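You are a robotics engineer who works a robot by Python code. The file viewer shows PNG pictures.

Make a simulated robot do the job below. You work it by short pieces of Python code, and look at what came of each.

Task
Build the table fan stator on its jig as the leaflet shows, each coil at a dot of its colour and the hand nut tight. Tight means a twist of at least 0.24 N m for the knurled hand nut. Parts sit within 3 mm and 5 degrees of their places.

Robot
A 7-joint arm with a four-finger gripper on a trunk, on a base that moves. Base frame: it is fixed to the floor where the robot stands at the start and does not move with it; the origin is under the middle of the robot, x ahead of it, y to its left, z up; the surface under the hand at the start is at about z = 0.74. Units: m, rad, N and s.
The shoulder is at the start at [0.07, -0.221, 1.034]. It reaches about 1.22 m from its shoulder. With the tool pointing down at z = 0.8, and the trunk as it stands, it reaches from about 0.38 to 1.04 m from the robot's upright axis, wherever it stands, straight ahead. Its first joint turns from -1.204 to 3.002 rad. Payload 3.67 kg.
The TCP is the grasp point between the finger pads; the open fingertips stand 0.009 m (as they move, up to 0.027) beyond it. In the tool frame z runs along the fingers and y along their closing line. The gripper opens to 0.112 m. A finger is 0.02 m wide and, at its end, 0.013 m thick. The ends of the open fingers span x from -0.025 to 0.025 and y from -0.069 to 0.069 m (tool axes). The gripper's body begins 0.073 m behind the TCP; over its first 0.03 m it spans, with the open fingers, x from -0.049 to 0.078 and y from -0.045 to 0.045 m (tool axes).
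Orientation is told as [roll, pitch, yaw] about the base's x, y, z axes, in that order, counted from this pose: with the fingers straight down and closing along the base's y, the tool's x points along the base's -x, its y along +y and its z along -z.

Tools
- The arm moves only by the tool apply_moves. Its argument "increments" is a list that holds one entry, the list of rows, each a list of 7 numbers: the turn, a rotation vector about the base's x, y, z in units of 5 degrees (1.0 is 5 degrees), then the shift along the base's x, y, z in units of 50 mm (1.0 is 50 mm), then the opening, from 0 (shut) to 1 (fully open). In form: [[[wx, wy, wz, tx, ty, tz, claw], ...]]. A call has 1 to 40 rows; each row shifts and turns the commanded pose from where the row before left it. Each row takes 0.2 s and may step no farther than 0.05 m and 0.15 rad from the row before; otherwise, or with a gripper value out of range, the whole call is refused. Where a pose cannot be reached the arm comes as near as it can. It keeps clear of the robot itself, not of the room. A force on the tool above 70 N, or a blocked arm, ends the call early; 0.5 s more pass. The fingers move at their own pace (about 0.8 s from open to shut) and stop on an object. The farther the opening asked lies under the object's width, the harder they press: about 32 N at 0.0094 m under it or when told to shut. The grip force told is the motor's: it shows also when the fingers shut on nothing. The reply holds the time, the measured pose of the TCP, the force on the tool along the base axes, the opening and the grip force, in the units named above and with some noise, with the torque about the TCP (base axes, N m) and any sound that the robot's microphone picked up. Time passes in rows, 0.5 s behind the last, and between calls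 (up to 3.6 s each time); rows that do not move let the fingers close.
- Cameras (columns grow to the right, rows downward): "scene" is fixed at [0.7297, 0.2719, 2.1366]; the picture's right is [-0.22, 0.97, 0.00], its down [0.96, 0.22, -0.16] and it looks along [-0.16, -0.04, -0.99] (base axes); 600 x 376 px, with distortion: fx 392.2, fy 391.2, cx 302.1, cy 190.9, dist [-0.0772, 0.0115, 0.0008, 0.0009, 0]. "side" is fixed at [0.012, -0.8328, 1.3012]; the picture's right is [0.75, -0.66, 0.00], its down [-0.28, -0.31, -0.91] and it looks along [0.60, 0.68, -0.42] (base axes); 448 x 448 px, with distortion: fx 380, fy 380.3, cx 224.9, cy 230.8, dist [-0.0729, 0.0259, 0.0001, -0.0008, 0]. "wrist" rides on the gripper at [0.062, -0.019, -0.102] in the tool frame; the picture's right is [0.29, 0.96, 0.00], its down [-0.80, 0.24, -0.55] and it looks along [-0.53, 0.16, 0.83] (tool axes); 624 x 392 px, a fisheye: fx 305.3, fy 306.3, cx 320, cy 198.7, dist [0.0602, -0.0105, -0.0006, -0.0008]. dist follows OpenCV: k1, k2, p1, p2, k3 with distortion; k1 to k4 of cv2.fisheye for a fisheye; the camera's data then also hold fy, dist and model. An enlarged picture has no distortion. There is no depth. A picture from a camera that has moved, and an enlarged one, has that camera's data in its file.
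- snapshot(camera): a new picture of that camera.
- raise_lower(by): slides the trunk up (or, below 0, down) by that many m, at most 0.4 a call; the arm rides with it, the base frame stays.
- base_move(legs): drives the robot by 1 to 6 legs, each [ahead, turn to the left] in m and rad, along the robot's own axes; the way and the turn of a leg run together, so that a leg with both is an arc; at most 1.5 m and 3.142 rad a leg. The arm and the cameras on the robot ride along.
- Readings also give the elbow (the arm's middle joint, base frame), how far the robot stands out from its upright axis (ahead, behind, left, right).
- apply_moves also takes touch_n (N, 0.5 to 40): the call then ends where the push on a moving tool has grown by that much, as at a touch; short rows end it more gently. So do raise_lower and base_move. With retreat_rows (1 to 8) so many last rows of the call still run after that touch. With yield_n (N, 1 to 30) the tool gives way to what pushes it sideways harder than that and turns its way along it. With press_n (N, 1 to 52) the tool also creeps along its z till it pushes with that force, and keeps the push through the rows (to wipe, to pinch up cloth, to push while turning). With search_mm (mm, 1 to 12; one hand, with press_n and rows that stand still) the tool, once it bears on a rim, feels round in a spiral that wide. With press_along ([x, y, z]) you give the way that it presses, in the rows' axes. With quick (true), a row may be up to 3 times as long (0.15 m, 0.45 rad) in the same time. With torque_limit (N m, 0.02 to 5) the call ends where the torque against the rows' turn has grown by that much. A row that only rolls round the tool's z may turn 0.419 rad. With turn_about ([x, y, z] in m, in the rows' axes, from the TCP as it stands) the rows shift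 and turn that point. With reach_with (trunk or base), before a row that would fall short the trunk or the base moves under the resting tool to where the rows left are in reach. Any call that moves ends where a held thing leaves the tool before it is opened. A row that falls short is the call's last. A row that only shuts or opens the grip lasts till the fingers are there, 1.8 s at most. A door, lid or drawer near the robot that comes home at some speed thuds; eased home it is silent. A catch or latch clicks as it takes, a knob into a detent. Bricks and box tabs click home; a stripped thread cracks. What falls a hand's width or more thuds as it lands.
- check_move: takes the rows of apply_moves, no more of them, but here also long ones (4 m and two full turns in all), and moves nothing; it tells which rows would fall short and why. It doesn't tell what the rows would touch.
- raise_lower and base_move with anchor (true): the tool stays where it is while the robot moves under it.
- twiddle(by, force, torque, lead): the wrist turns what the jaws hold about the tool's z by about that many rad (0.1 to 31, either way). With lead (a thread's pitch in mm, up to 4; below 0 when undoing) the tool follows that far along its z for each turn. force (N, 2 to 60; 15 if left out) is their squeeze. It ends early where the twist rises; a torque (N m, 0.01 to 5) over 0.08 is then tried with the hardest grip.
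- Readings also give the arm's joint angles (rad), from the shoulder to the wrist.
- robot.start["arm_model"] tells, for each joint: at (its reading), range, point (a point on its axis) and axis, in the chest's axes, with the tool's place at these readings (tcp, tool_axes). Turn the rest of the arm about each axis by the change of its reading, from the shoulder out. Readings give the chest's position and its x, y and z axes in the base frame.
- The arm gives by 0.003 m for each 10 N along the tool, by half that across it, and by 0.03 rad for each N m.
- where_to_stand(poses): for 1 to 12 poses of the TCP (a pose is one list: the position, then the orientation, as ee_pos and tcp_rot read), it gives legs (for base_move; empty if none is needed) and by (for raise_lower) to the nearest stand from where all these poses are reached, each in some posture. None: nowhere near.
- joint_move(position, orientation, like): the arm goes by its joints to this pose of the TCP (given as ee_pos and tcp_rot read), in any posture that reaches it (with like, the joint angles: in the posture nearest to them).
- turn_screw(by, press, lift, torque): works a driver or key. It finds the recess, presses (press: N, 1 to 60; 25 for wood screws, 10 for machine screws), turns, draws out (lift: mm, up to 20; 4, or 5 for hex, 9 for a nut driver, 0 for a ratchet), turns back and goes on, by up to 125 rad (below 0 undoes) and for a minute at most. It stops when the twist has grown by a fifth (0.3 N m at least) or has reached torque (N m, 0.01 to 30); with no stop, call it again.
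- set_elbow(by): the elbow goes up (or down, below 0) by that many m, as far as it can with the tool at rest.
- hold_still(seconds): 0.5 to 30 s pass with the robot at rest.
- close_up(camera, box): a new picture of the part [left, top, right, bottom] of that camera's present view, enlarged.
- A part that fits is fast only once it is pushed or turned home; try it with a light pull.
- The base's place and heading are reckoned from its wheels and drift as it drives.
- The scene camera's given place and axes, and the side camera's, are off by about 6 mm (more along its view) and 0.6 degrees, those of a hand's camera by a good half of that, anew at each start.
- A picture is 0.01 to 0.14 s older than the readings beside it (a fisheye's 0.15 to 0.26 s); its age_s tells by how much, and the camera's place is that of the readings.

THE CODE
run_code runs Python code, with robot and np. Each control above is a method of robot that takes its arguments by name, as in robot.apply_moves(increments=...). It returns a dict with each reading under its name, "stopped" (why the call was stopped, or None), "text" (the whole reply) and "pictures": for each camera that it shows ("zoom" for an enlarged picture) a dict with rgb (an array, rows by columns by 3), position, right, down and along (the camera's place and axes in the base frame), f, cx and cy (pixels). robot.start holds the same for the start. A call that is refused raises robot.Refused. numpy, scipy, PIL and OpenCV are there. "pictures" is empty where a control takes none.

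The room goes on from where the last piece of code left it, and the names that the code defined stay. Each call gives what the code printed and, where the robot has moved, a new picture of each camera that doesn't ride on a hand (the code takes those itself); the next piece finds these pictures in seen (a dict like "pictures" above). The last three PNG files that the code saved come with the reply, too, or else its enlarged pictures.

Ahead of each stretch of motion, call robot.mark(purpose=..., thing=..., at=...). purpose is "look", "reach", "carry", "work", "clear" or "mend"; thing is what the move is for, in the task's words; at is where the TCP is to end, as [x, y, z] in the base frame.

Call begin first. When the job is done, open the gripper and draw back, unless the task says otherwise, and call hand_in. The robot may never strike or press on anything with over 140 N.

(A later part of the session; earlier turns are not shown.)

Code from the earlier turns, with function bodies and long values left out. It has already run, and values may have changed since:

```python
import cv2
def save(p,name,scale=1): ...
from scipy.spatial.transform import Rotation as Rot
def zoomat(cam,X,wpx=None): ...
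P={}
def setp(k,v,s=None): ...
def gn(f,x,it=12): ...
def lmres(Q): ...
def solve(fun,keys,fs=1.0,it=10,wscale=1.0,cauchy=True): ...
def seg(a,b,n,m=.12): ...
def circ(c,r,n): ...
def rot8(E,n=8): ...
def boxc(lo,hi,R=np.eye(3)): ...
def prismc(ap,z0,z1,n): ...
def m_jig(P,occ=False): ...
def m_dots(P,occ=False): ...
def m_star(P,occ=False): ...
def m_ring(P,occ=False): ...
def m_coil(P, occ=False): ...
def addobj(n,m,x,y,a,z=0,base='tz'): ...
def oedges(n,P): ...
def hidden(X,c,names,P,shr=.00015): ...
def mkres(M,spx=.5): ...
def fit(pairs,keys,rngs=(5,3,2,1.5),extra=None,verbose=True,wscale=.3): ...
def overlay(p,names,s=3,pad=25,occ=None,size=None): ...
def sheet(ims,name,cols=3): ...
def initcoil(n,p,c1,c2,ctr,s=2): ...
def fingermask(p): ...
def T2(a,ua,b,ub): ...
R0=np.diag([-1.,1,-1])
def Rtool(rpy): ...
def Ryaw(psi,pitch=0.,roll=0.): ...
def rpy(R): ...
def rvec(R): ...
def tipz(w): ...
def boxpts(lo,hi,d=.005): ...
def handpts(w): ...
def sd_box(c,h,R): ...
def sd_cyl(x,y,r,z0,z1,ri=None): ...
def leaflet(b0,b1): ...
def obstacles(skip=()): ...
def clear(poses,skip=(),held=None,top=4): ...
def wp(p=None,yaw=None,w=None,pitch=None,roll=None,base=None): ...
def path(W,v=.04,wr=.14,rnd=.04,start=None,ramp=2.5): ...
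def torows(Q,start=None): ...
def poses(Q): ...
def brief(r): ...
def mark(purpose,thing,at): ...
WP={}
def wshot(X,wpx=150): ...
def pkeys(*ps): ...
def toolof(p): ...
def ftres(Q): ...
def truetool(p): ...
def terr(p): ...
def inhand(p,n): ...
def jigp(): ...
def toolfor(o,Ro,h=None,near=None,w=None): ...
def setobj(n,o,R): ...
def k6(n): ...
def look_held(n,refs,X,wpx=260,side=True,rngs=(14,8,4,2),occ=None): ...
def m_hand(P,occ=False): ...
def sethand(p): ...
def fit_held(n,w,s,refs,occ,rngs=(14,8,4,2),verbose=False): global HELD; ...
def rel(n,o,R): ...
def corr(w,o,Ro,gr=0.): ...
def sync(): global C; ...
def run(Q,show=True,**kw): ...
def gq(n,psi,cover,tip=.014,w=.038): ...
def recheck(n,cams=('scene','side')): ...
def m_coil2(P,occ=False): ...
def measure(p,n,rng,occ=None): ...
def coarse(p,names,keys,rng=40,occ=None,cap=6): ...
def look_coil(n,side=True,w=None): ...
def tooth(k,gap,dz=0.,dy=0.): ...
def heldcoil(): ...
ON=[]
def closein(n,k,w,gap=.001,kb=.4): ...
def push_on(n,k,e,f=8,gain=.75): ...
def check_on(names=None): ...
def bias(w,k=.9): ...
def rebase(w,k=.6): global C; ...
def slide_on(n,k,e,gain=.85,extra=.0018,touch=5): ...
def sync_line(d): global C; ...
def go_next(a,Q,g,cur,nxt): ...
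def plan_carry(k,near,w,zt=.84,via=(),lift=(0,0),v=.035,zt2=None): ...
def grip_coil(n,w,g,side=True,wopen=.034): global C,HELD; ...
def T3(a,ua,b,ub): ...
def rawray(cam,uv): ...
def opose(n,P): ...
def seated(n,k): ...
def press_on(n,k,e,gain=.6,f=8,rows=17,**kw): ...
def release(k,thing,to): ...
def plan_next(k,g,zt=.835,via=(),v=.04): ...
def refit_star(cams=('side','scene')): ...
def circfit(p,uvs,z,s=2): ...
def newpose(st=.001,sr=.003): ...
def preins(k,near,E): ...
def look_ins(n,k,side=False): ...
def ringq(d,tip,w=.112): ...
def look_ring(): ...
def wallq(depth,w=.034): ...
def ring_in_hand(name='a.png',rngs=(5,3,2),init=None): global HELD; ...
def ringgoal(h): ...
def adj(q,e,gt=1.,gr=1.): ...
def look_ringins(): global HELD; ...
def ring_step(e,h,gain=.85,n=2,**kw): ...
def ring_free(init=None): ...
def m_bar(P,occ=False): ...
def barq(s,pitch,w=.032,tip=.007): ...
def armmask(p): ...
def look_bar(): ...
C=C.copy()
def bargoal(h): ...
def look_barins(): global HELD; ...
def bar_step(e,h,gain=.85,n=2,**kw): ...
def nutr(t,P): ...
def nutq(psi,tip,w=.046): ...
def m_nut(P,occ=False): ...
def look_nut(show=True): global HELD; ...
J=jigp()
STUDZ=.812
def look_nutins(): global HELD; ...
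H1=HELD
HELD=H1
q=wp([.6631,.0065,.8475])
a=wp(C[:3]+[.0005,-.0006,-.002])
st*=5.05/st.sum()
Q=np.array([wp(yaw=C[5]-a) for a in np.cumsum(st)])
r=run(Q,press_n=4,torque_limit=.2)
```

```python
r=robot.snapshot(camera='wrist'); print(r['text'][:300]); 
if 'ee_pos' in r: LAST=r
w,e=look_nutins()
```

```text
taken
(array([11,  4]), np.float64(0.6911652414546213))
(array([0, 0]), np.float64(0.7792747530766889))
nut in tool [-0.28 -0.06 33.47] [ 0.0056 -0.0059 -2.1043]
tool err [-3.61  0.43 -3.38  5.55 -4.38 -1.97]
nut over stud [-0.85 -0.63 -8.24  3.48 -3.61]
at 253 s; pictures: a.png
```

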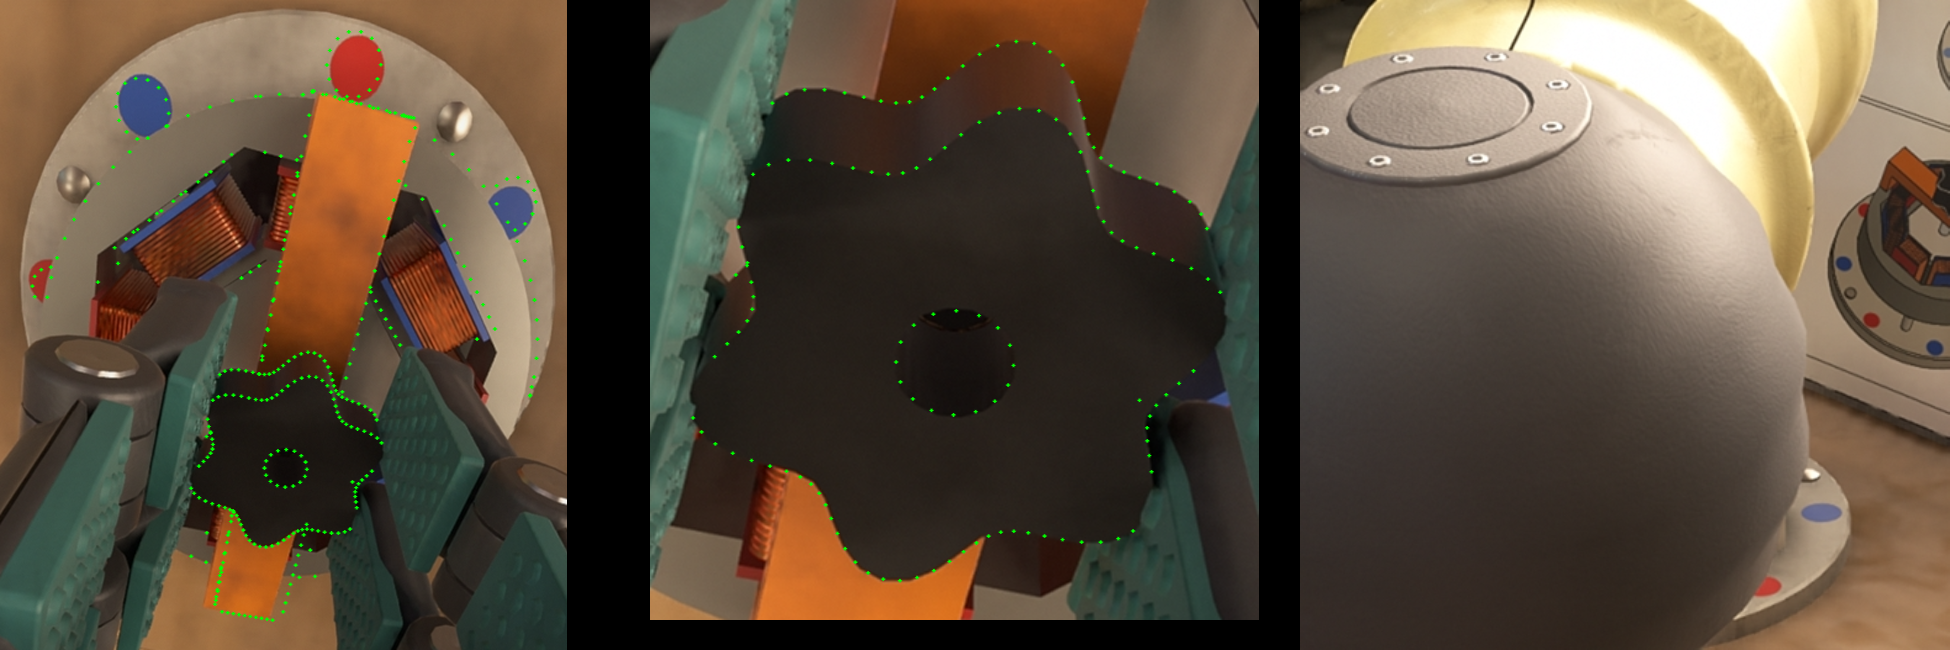

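```python
def look_nutins(srz=.002,bar=True):
    global HELD
    newpose(.001,.002); setp(WP[LAST['t']]+'_rz',0,srz)
    t=np.array(LAST['ee_pos']); R=Rtool(LAST['tcp_rot']); w=wshot(t+R@[.0,0,.07],290); sethand(w)
    def put():
        t,R=truetool(w); setobj('nut',t+R@HELD[0],R@HELD[1]); sethand(w)
    put(); occ=['jig','star','ring','bar','hand','nut']+ON; refs=['jig','ring','bar']
    print(coarse(w,refs,pkeys(w)[:2],20,occ)); put()
    fit([(w,m,occ) for m in refs],pkeys(w),rngs=(12,9,6,5,3) if srz>.01 else (5,3),verbose=False)
    fit([(w,m,occ) for m in ['jig','ring','star']+ON],pkeys(w),rngs=(2,1.5),verbose=False); put()
    w2=look_nut(False)
    print('tool err',(terr(w)*1e3).round(2))
    o,R=opose('nut',P); e=np.r_[o-[J[0],J[1],STUDZ],R[:2,2]]; print('nut over stud',(e*1e3).round(2),'over bar',round((o[2]-.8001)*1e3,2))
    sc=zoomat('scene',jigp()+[0,0,.03])
    sheet([overlay(w,refs+['nut'],size=650,occ=occ),overlay(w2,['nut'],size=620,occ=occ),overlay(sc,refs,size=650,occ=occ)],'a.png'); return w,e
w,e=look_nutins(.05)
```

```text
(array([10,  4]), np.float64(0.689640531327465))
(array([0, 0]), np.float64(0.7760726170701119))
nut in tool [-0.28 -0.05 33.45] [ 0.0053 -0.0048 -2.1039]
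tool err [-2.69  1.18 -2.47  4.85 -5.46 29.62]
nut over stud [ 0.12  0.1  -7.32  1.33 -2.47] over bar 4.58
at 253 s; pictures: a.png
```

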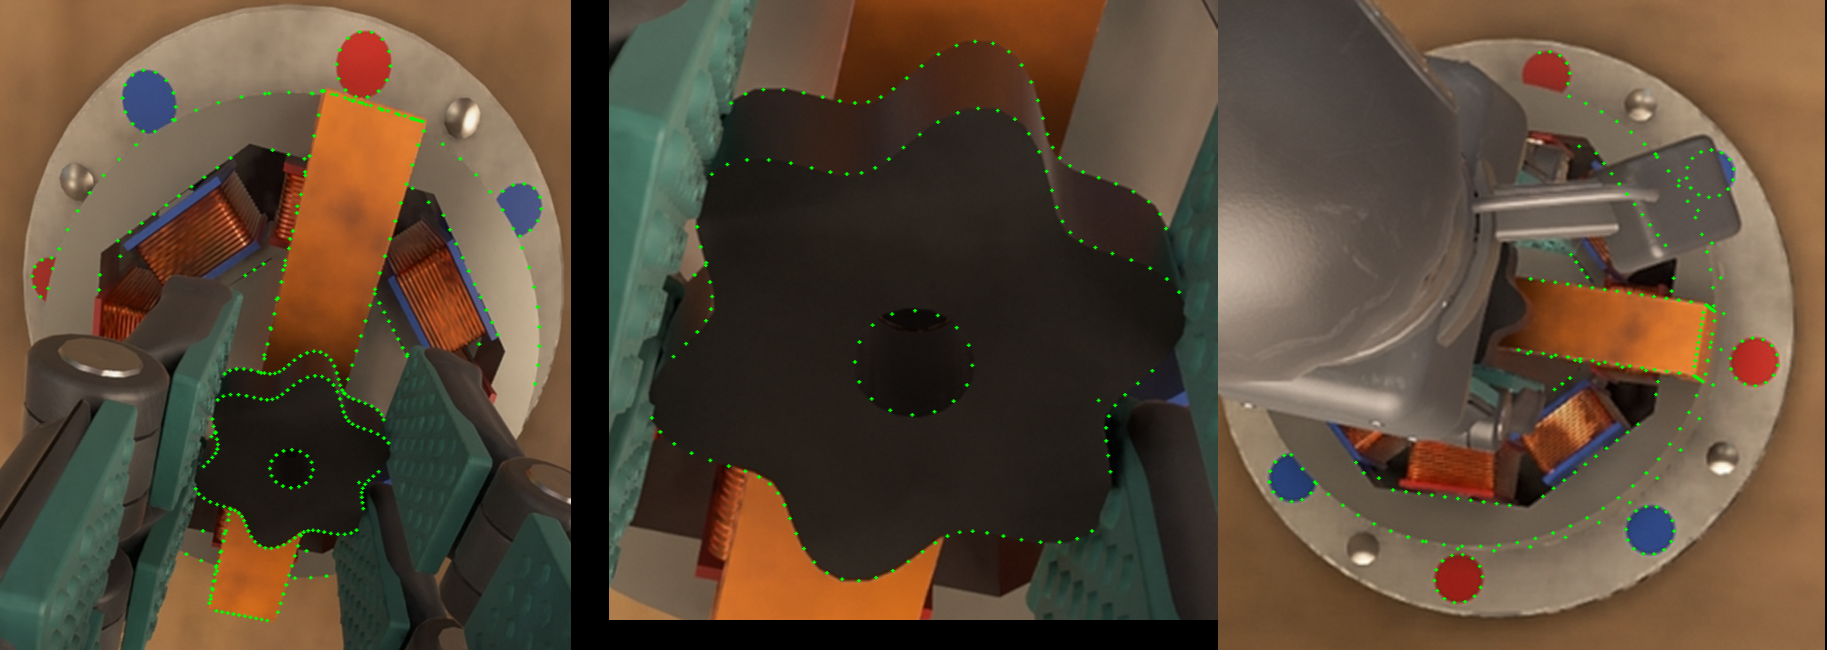

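```python
mark('work','hand nut',[.662,.007,.833])
r=robot.twiddle(by=30,force=15,torque=.35,lead=1.25); LAST=r; print(r['text']); sync(); C[6]=r['grip_width']
w=robot.snapshot(camera='wrist')['pictures']['wrist']; save(w,'a.png',2)
check_on()
```

```text
t: 308.2
ee_pos: [0.6622, 0.0072, 0.8351]
tcp_rot: [-0.001, 0.004, 1.068]
wrist_force: [0.6, 1.0, -0.5]
mean force: [-0.12, -0.81, -0.55]
ft_torque: [0.02, -0.01, -0.02]
grip_width: 0.0499
grasp_force: 0.2
joint angles: [1.782, 1.948, 1.466, 2.3, -1.571, -1.695, -0.124]
elbow: [0.3532, -0.3558, 0.9965]
trunk travel left (down, up): [-0.483, 0.357]
robot x, y, heading: [0.0198, 0.2875, 0.588]
stands out: [0.428, 0.28, 0.3, 0.796]
chest position: [0.0237, 0.2872, 1.0355]
chest axes: [[0.8322, 0.5545, 0.0], [-0.5545, 0.8322, 0.0007], [0.0004, -0.0006, 1.0]]
fingers rolled: 20.42
strokes: 9
stopped: the twist at the wrist rose to the torque asked for
at 308 s; pictures: scene, side, a.png, b.png
```

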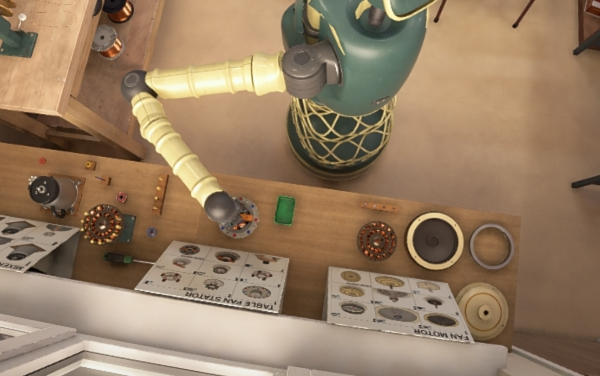

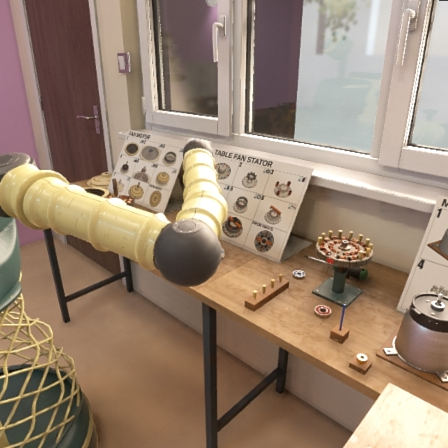

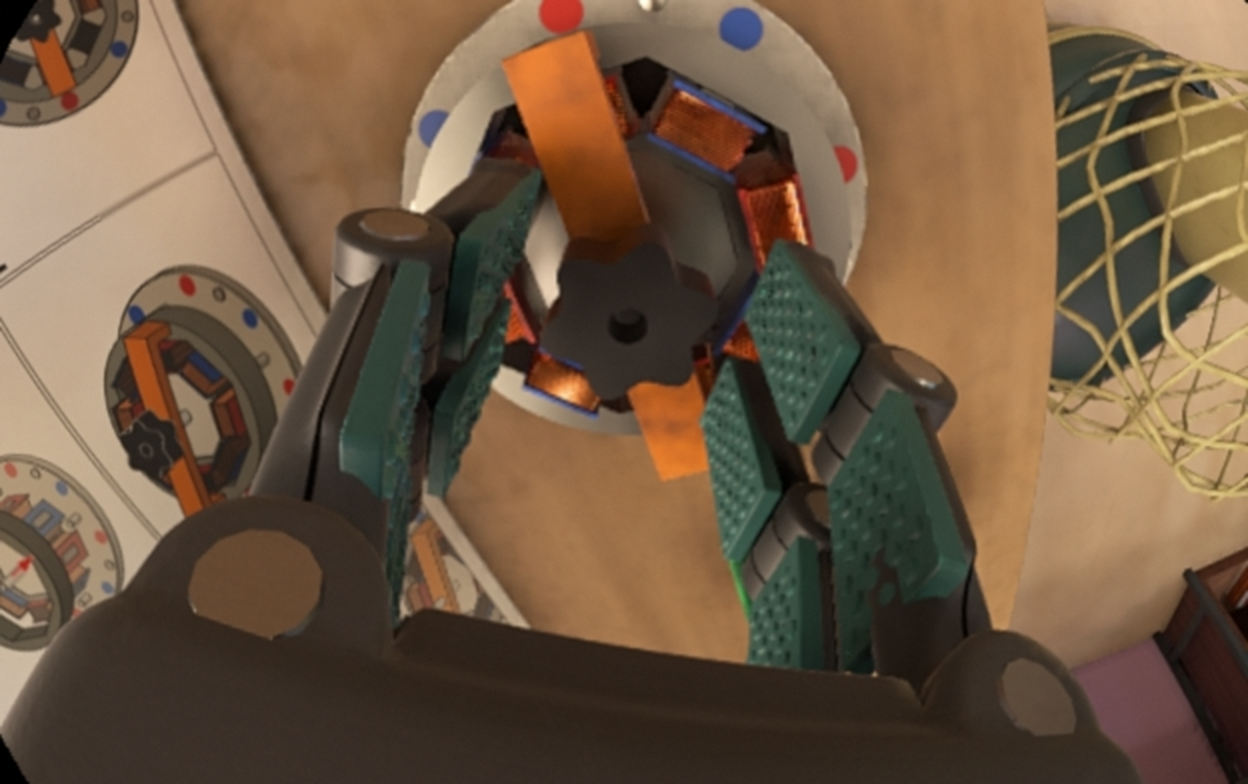

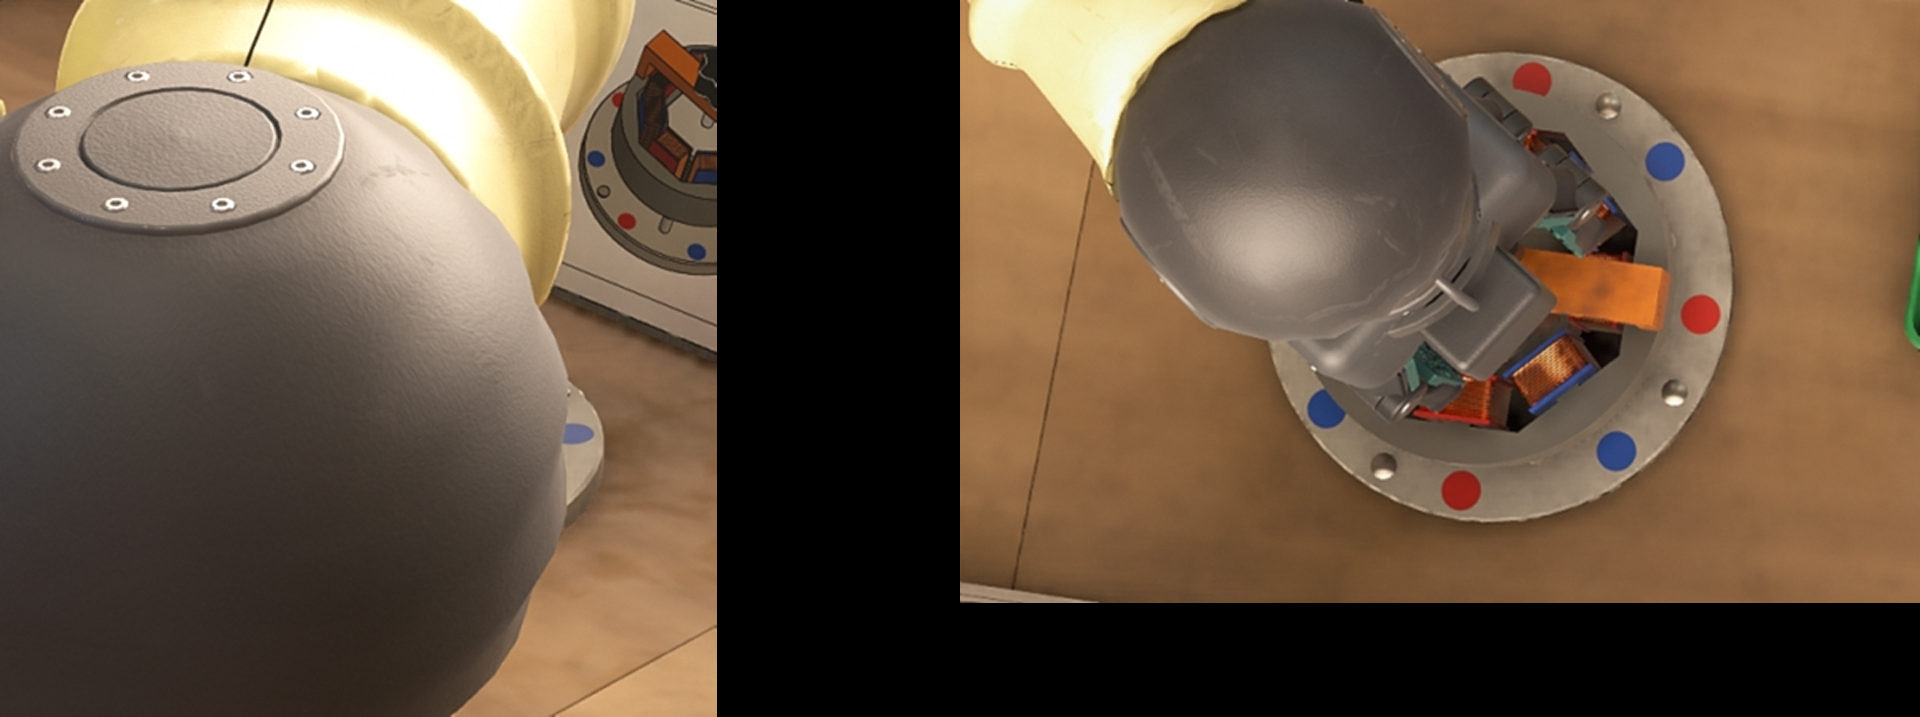

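```python
newpose(.001,.002)
t=np.array(LAST['ee_pos']); R=Rtool(LAST['tcp_rot']); w=wshot(t+R@[.0,0,.07],290); sethand(w)
P.update(nut_x=J[0],nut_y=J[1],nut_z=.8003-P['tz'],nut_rx=0,nut_ry=0)
occ=['jig','star','ring','bar','hand','nut']+ON; refs=['jig','ring','bar']
print(coarse(w,refs,pkeys(w)[:2],20,occ)); sethand(w)
fit([(w,m,occ) for m in refs],pkeys(w),rngs=(5,3),verbose=False)
fit([(w,m,occ) for m in ['jig','ring','star']+ON],pkeys(w),rngs=(2,1.5),verbose=False); sethand(w)
w2=wshot(t+R@[0,0,.02],160)
best=[]
for a in np.arange(0,np.pi/3,.06):
    P.update(nut_a=a,nut_x=J[0],nut_y=J[1]); best.append((coarse(w2,['nut'],['nut_x','nut_y'],6,occ)[1],a))
P.update(nut_a=max(best)[1],nut_x=J[0],nut_y=J[1]); print(max(best))
fit([(w2,'nut',occ)],k6('nut'),rngs=(8,5,3,2))
o,R=opose('nut',P); print('over bar',(o[2]-.8001)*1e3,(o[:2]-J[:2])*1e3); h=inhand(w2,'nut'); print(h[0]*1e3,Rot.from_matrix(R0@h[1]).as_euler('xyz'))
print(C,terr(w)*1e3)
sheet([overlay(w,refs+['nut'],size=650,occ=occ),overlay(w2,['nut'],size=620,occ=occ)],'a.png')
```

```text
(array([-2, -5]), np.float64(0.9179794158004474))
(np.float64(0.8986172855339486), np.float64(0.0))
n 149 med px 0.46 nut_x=660.78±0.05 nut_y=6.74±0.06 nut_z=61.44±0.10 nut_a=8.88±1.57 nut_rx=1.42±2.52 nut_ry=-0.58±2.98
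over bar 0.5607872034776307 [-0.158  -0.1265]
[ 0.9451 -0.1619 34.0814] [ 0.0037 -0.0005 -1.0594]
[ 0.6622  0.0072  0.8351 -0.001   0.004   1.068   0.0499] [-1.1153  0.5205 -0.3599  1.7009 -1.1873  0.296 ]
at 308 s; pictures: a.png
```

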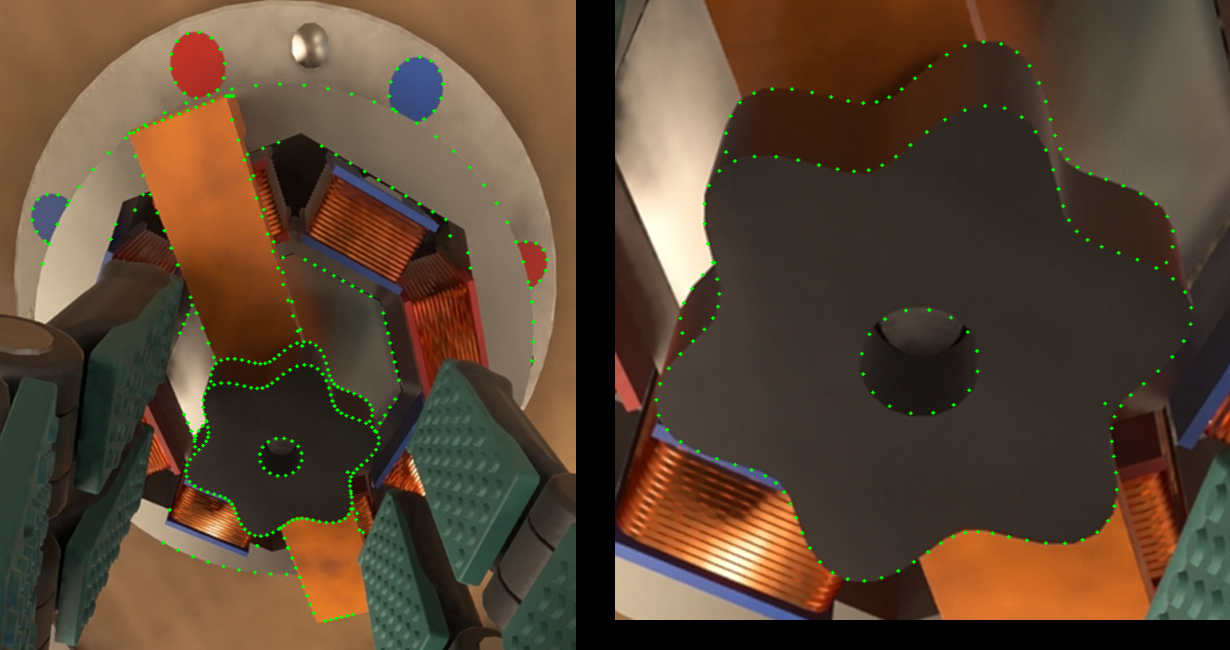

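```python
mark('work','hand nut',C)
r=run(np.array([wp(w=.020)]))
Q=np.array([wp(yaw=C[5]-.006*k) for k in range(1,16)])
r=run(Q,torque_limit=.30); print(r['text'])
```

```text
t 308.7 pos [0.6627, 0.0075, 0.8346] rot [-0.003, -0.001, 1.067] err [ 0.5  0.3 -0.5  3.4 -4.2 -1. ] F [2.4, 1.6, -0.3] T [0.0, -0.01, -0.04] w 0.0338 32.1 q [1.782, 1.948, 1.464, 2.299, -1.571, -1.691, -0.124] 
   {'mean force': [0.34, 0.54, 0.32], "joints allow a turn about the tool's z of": [3.142, -2.793]}
t 310.2 pos [0.6627, 0.0074, 0.8346] rot [-0.001, -0.002, 1.061] err [ 0.5  0.2 -0.5  5.1 -3.1 83. ] F [-1.6, 2.6, 0.0] T [0.29, 0.3, -0.07] w 0.0338 31.7 q [1.784, 1.95, 1.464, 2.299, -1.571, -1.689, -0.117] STOP:stopped in row 4: the torque grew by the amount asked; the commanded pose is now the measured one
   {"joints allow a turn about the tool's z of": [2.967, -2.793], 'stopped in row 4': 'the torque grew by the amount asked; the commanded pose is now the measured one'}
t: 310.2
ee_pos: [0.6627, 0.0074, 0.8346]
tcp_rot: [-0.001, -0.002, 1.061]
wrist_force: [-1.6, 2.6, 0.0]
ft_torque: [0.29, 0.3, -0.07]
grip_width: 0.0338
grasp_force: 31.7
joint angles: [1.784, 1.95, 1.464, 2.299, -1.571, -1.689, -0.117]
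elbow: [0.3518, -0.3546, 0.9971]
joints allow a turn about the tool's z of: [2.967, -2.793]
trunk travel left (down, up): [-0.483, 0.357]
robot x, y, heading: [0.0198, 0.2874, 0.588]
stands out: [0.428, 0.28, 0.3, 0.796]
chest position: [0.0237, 0.2873, 1.0355]
chest axes: [[0.8322, 0.5544, -0.0001], [-0.5544, 0.8322, 0.0006], [0.0004, -0.0005, 1.0]]
stopped in row 4: the torque grew by the amount asked; the commanded pose is now the measured one
at 310 s; pictures: scene, side
```

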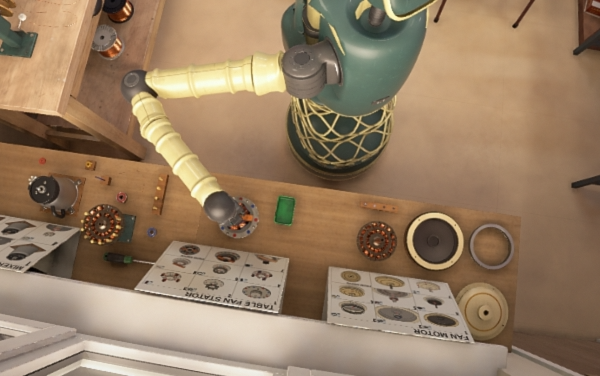

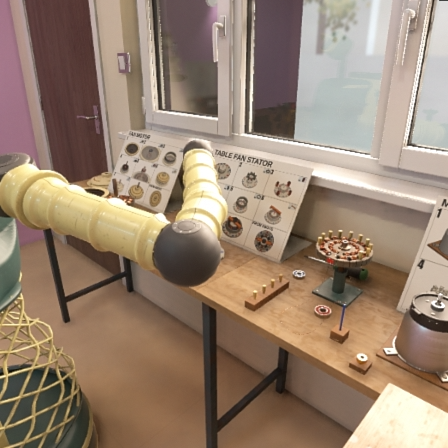

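```python
end=wp([.62,.12,1.0],pitch=0,roll=0,w=.056)
mark('clear','hand nut',end)
o=wp(w=.056)
Q=np.vstack([o,path([wp(C[:3]+[0,0,.08],base=o),end],start=o,v=.04,rnd=.04)])
print(clear(poses(Q),skip=('nut',)))
r=run(Q); print(r['text'])
s,sc=check_on()
s2=zoomat('side',J+[0,0,.055],40); save(s2,'c.png',2)
w=wshot(J+[0,0,.04],200); save(w,'a.png',1.5)
```

```text
[('core', np.float64(20.3), 0), ('stud', np.float64(22.9), 0), ('ringon', np.float64(29.3), 0), ('plate', np.float64(61.3), 0)]
t 312.5 pos [0.6202, 0.1197, 0.9986] rot [-0.003, -0.002, 1.061] err [ 0.2 -0.3 -1.4  0.3 -3.6 -0. ] F [-0.7, 0.3, -0.3] T [-0.02, -0.02, 0.01] w 0.0562 0.1 q [1.929, 1.672, 1.716, 2.347, -1.234, -1.948, 0.265] 
   {"joints allow a turn about the tool's z of": [2.618, -3.142]}
t: 312.5
ee_pos: [0.6202, 0.1197, 0.9986]
tcp_rot: [-0.003, -0.002, 1.061]
wrist_force: [-0.7, 0.3, -0.3]
ft_torque: [-0.02, -0.02, 0.01]
grip_width: 0.0562
grasp_force: 0.1
joint angles: [1.929, 1.672, 1.716, 2.347, -1.234, -1.948, 0.265]
elbow: [0.4802, -0.3003, 1.0363]
joints allow a turn about the tool's z of: [2.618, -3.142]
trunk travel left (down, up): [-0.483, 0.357]
robot x, y, heading: [0.0197, 0.2874, 0.588]
stands out: [0.468, 0.28, 0.3, 0.826]
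chest position: [0.0239, 0.2875, 1.0355]
chest axes: [[0.8324, 0.5542, -0.0004], [-0.5542, 0.8324, 0.0006], [0.0006, -0.0003, 1.0]]
at 313 s; pictures: scene, side, b.png, c.png, a.png
```

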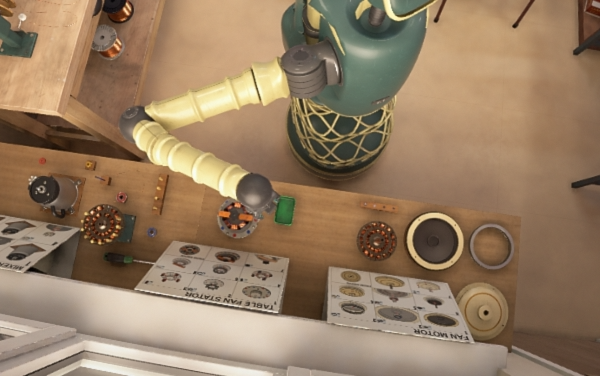

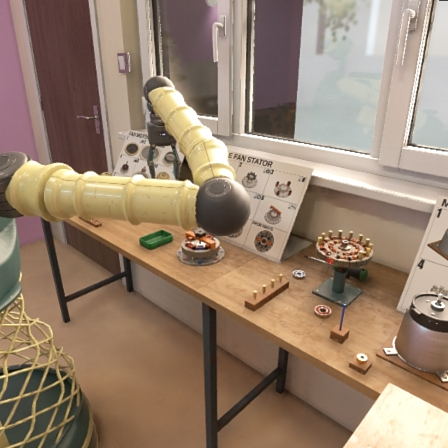

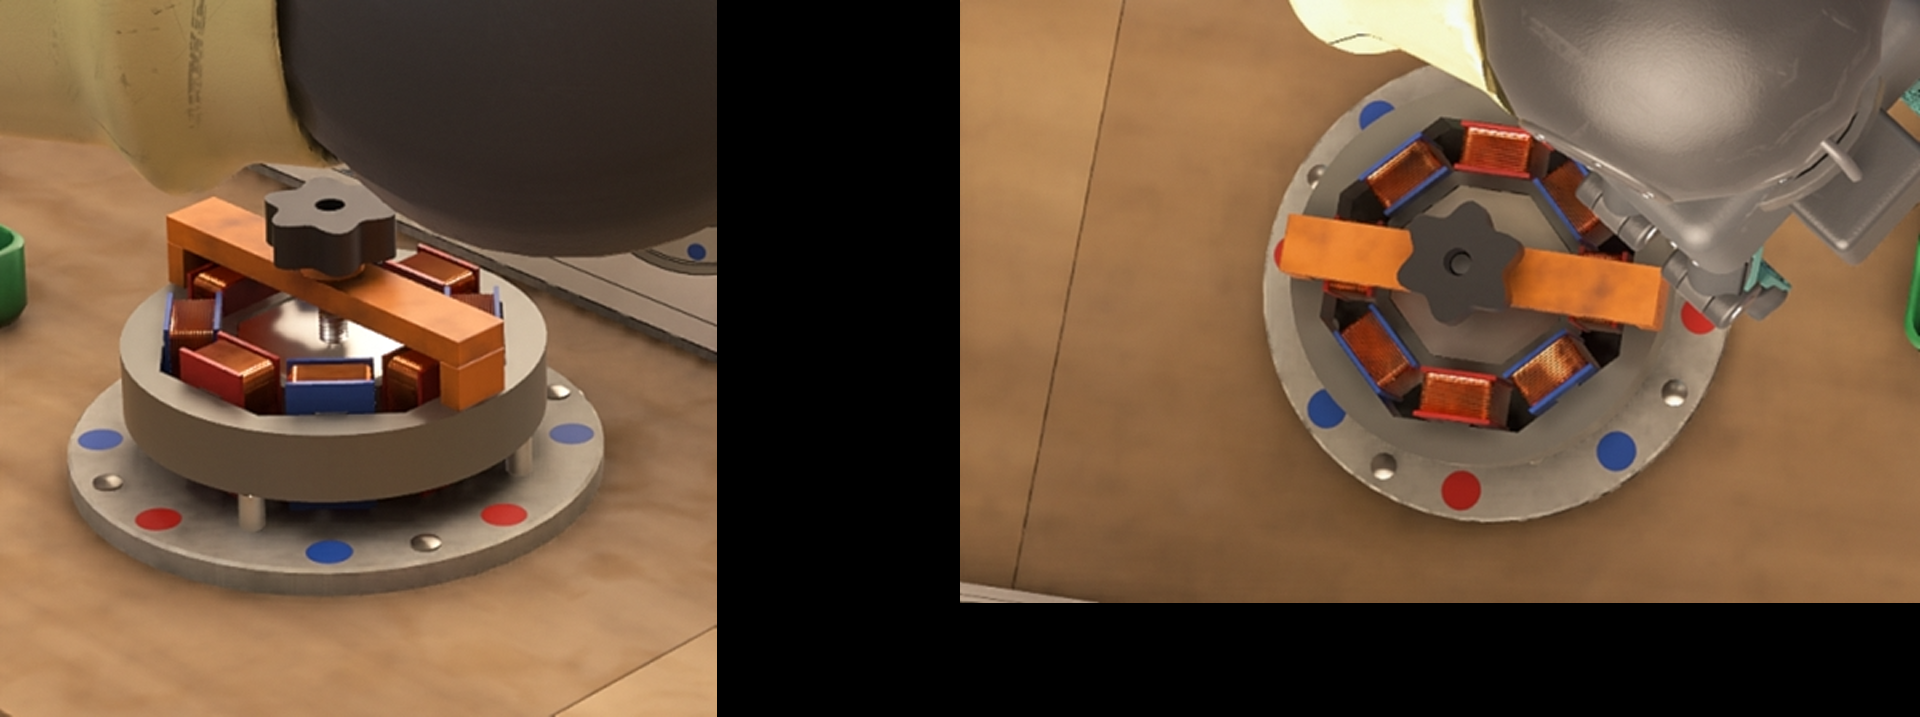

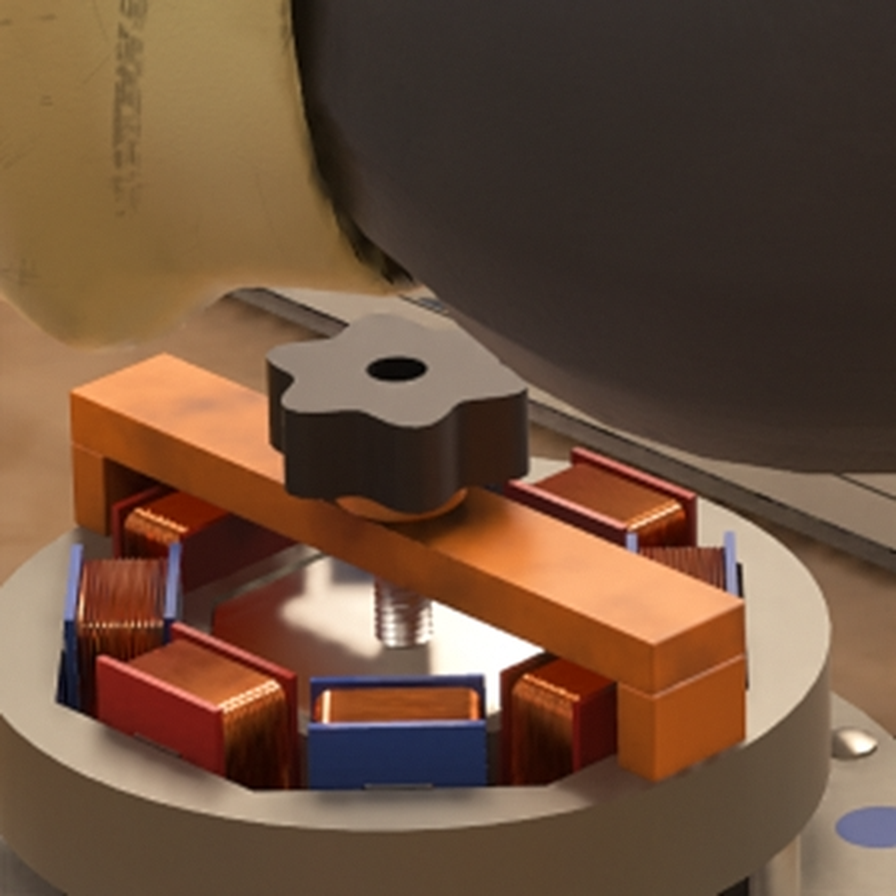

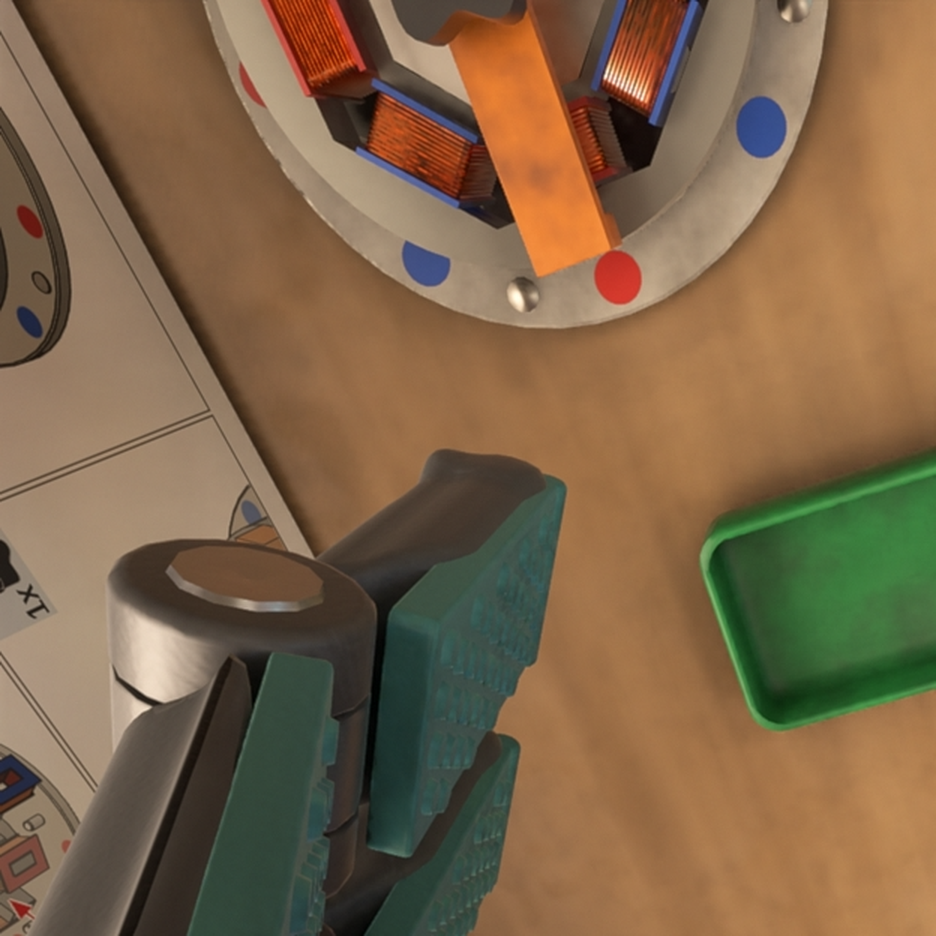

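```python
occ=['jig','star','ring','bar','nut']+ON
fit([(s,'bar',occ),(sc,'bar',occ)],k6('bar'),rngs=(3,2,1.5),verbose=False); print('bar',(rel('bar',*bargoal(.0316))*1e3).round(2))
fit([(s,'nut',occ),(sc,'nut',occ)],k6('nut'),rngs=(3,2,1.5),verbose=False); o,R=opose('nut',P); print('nut',((o-[J[0],J[1],.8001])*1e3).round(2),P['nut_a'])
a=robot.start['pictures']['scene']['rgb']; b=robot.snapshot(camera='scene')['pictures']['scene']['rgb']
sheet([cv2.resize(x[120:],None,fx=2.5,fy=2.5,interpolation=cv2.INTER_CUBIC) for x in (a,b)],'a.png',cols=1)
```

```text
bar [ 0.71 -0.48 -0.02 -3.13 -2.1   3.58]
nut [-0.03  0.09  0.36] 0.0030409236453966195
at 313 s; pictures: a.png
```

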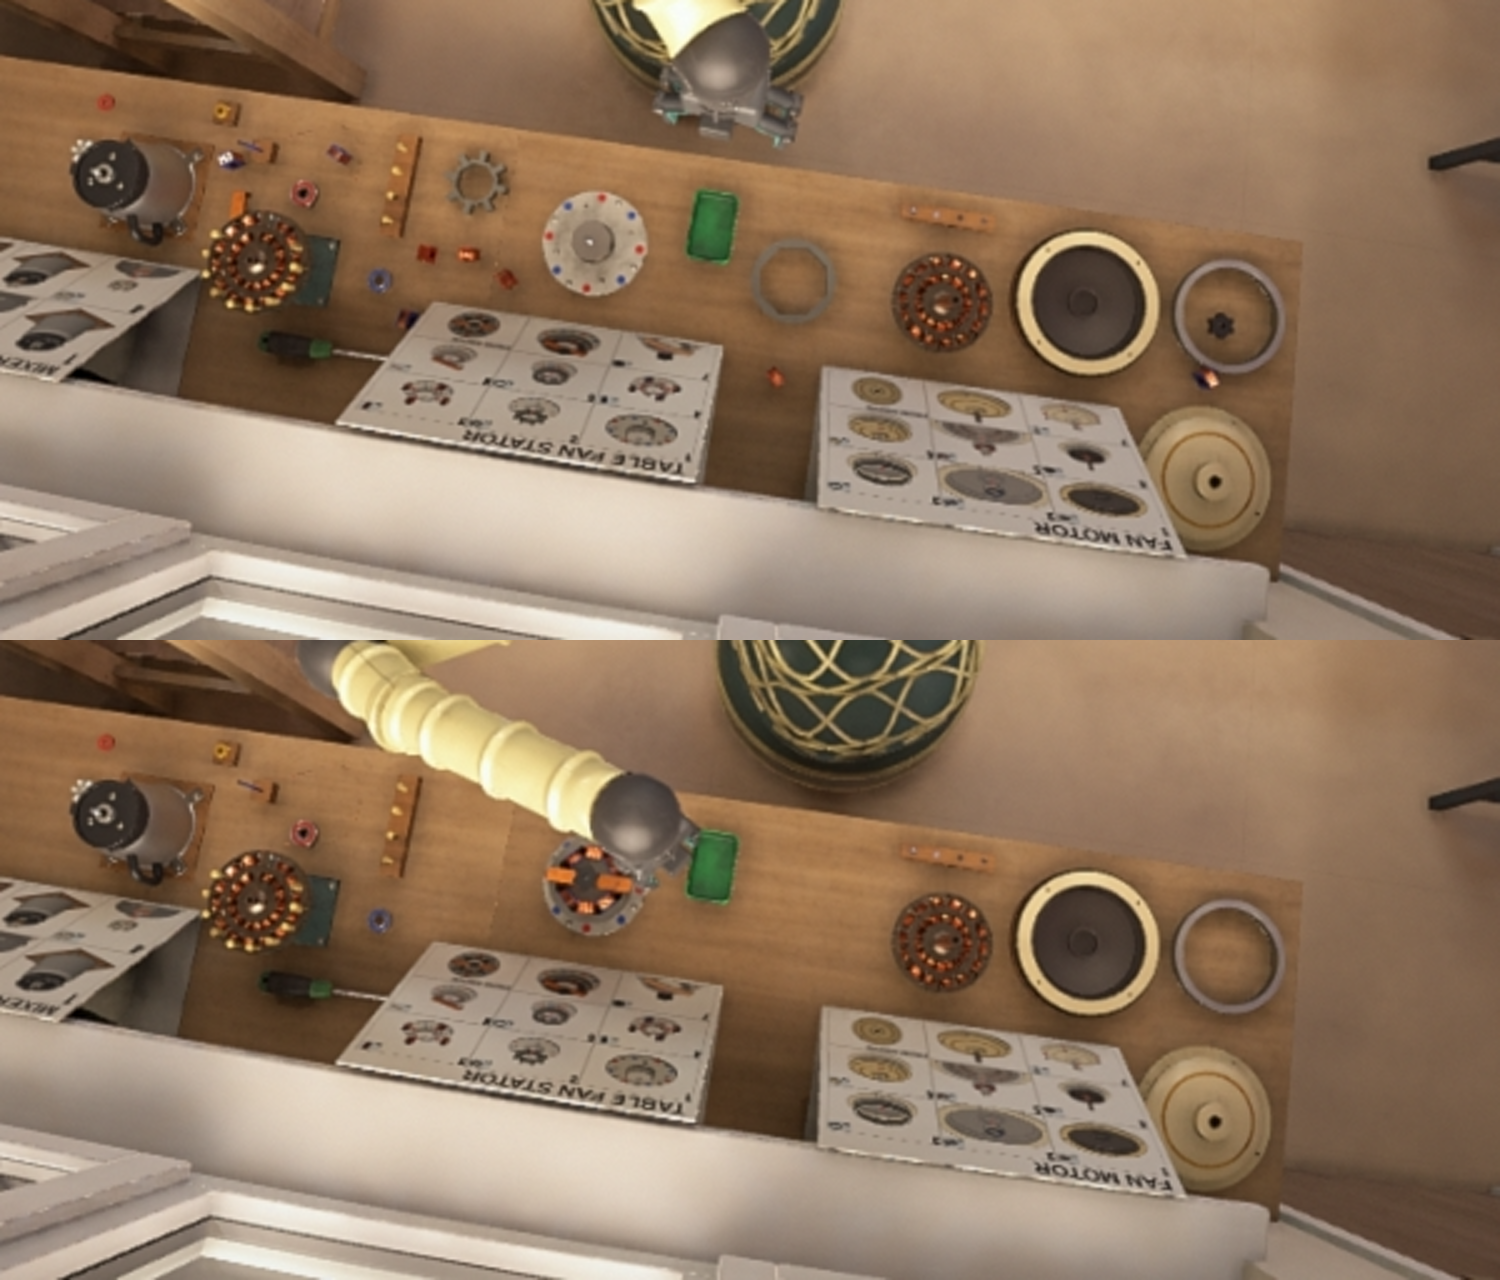

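Request:
hand_in()

```text
Handed in.
```

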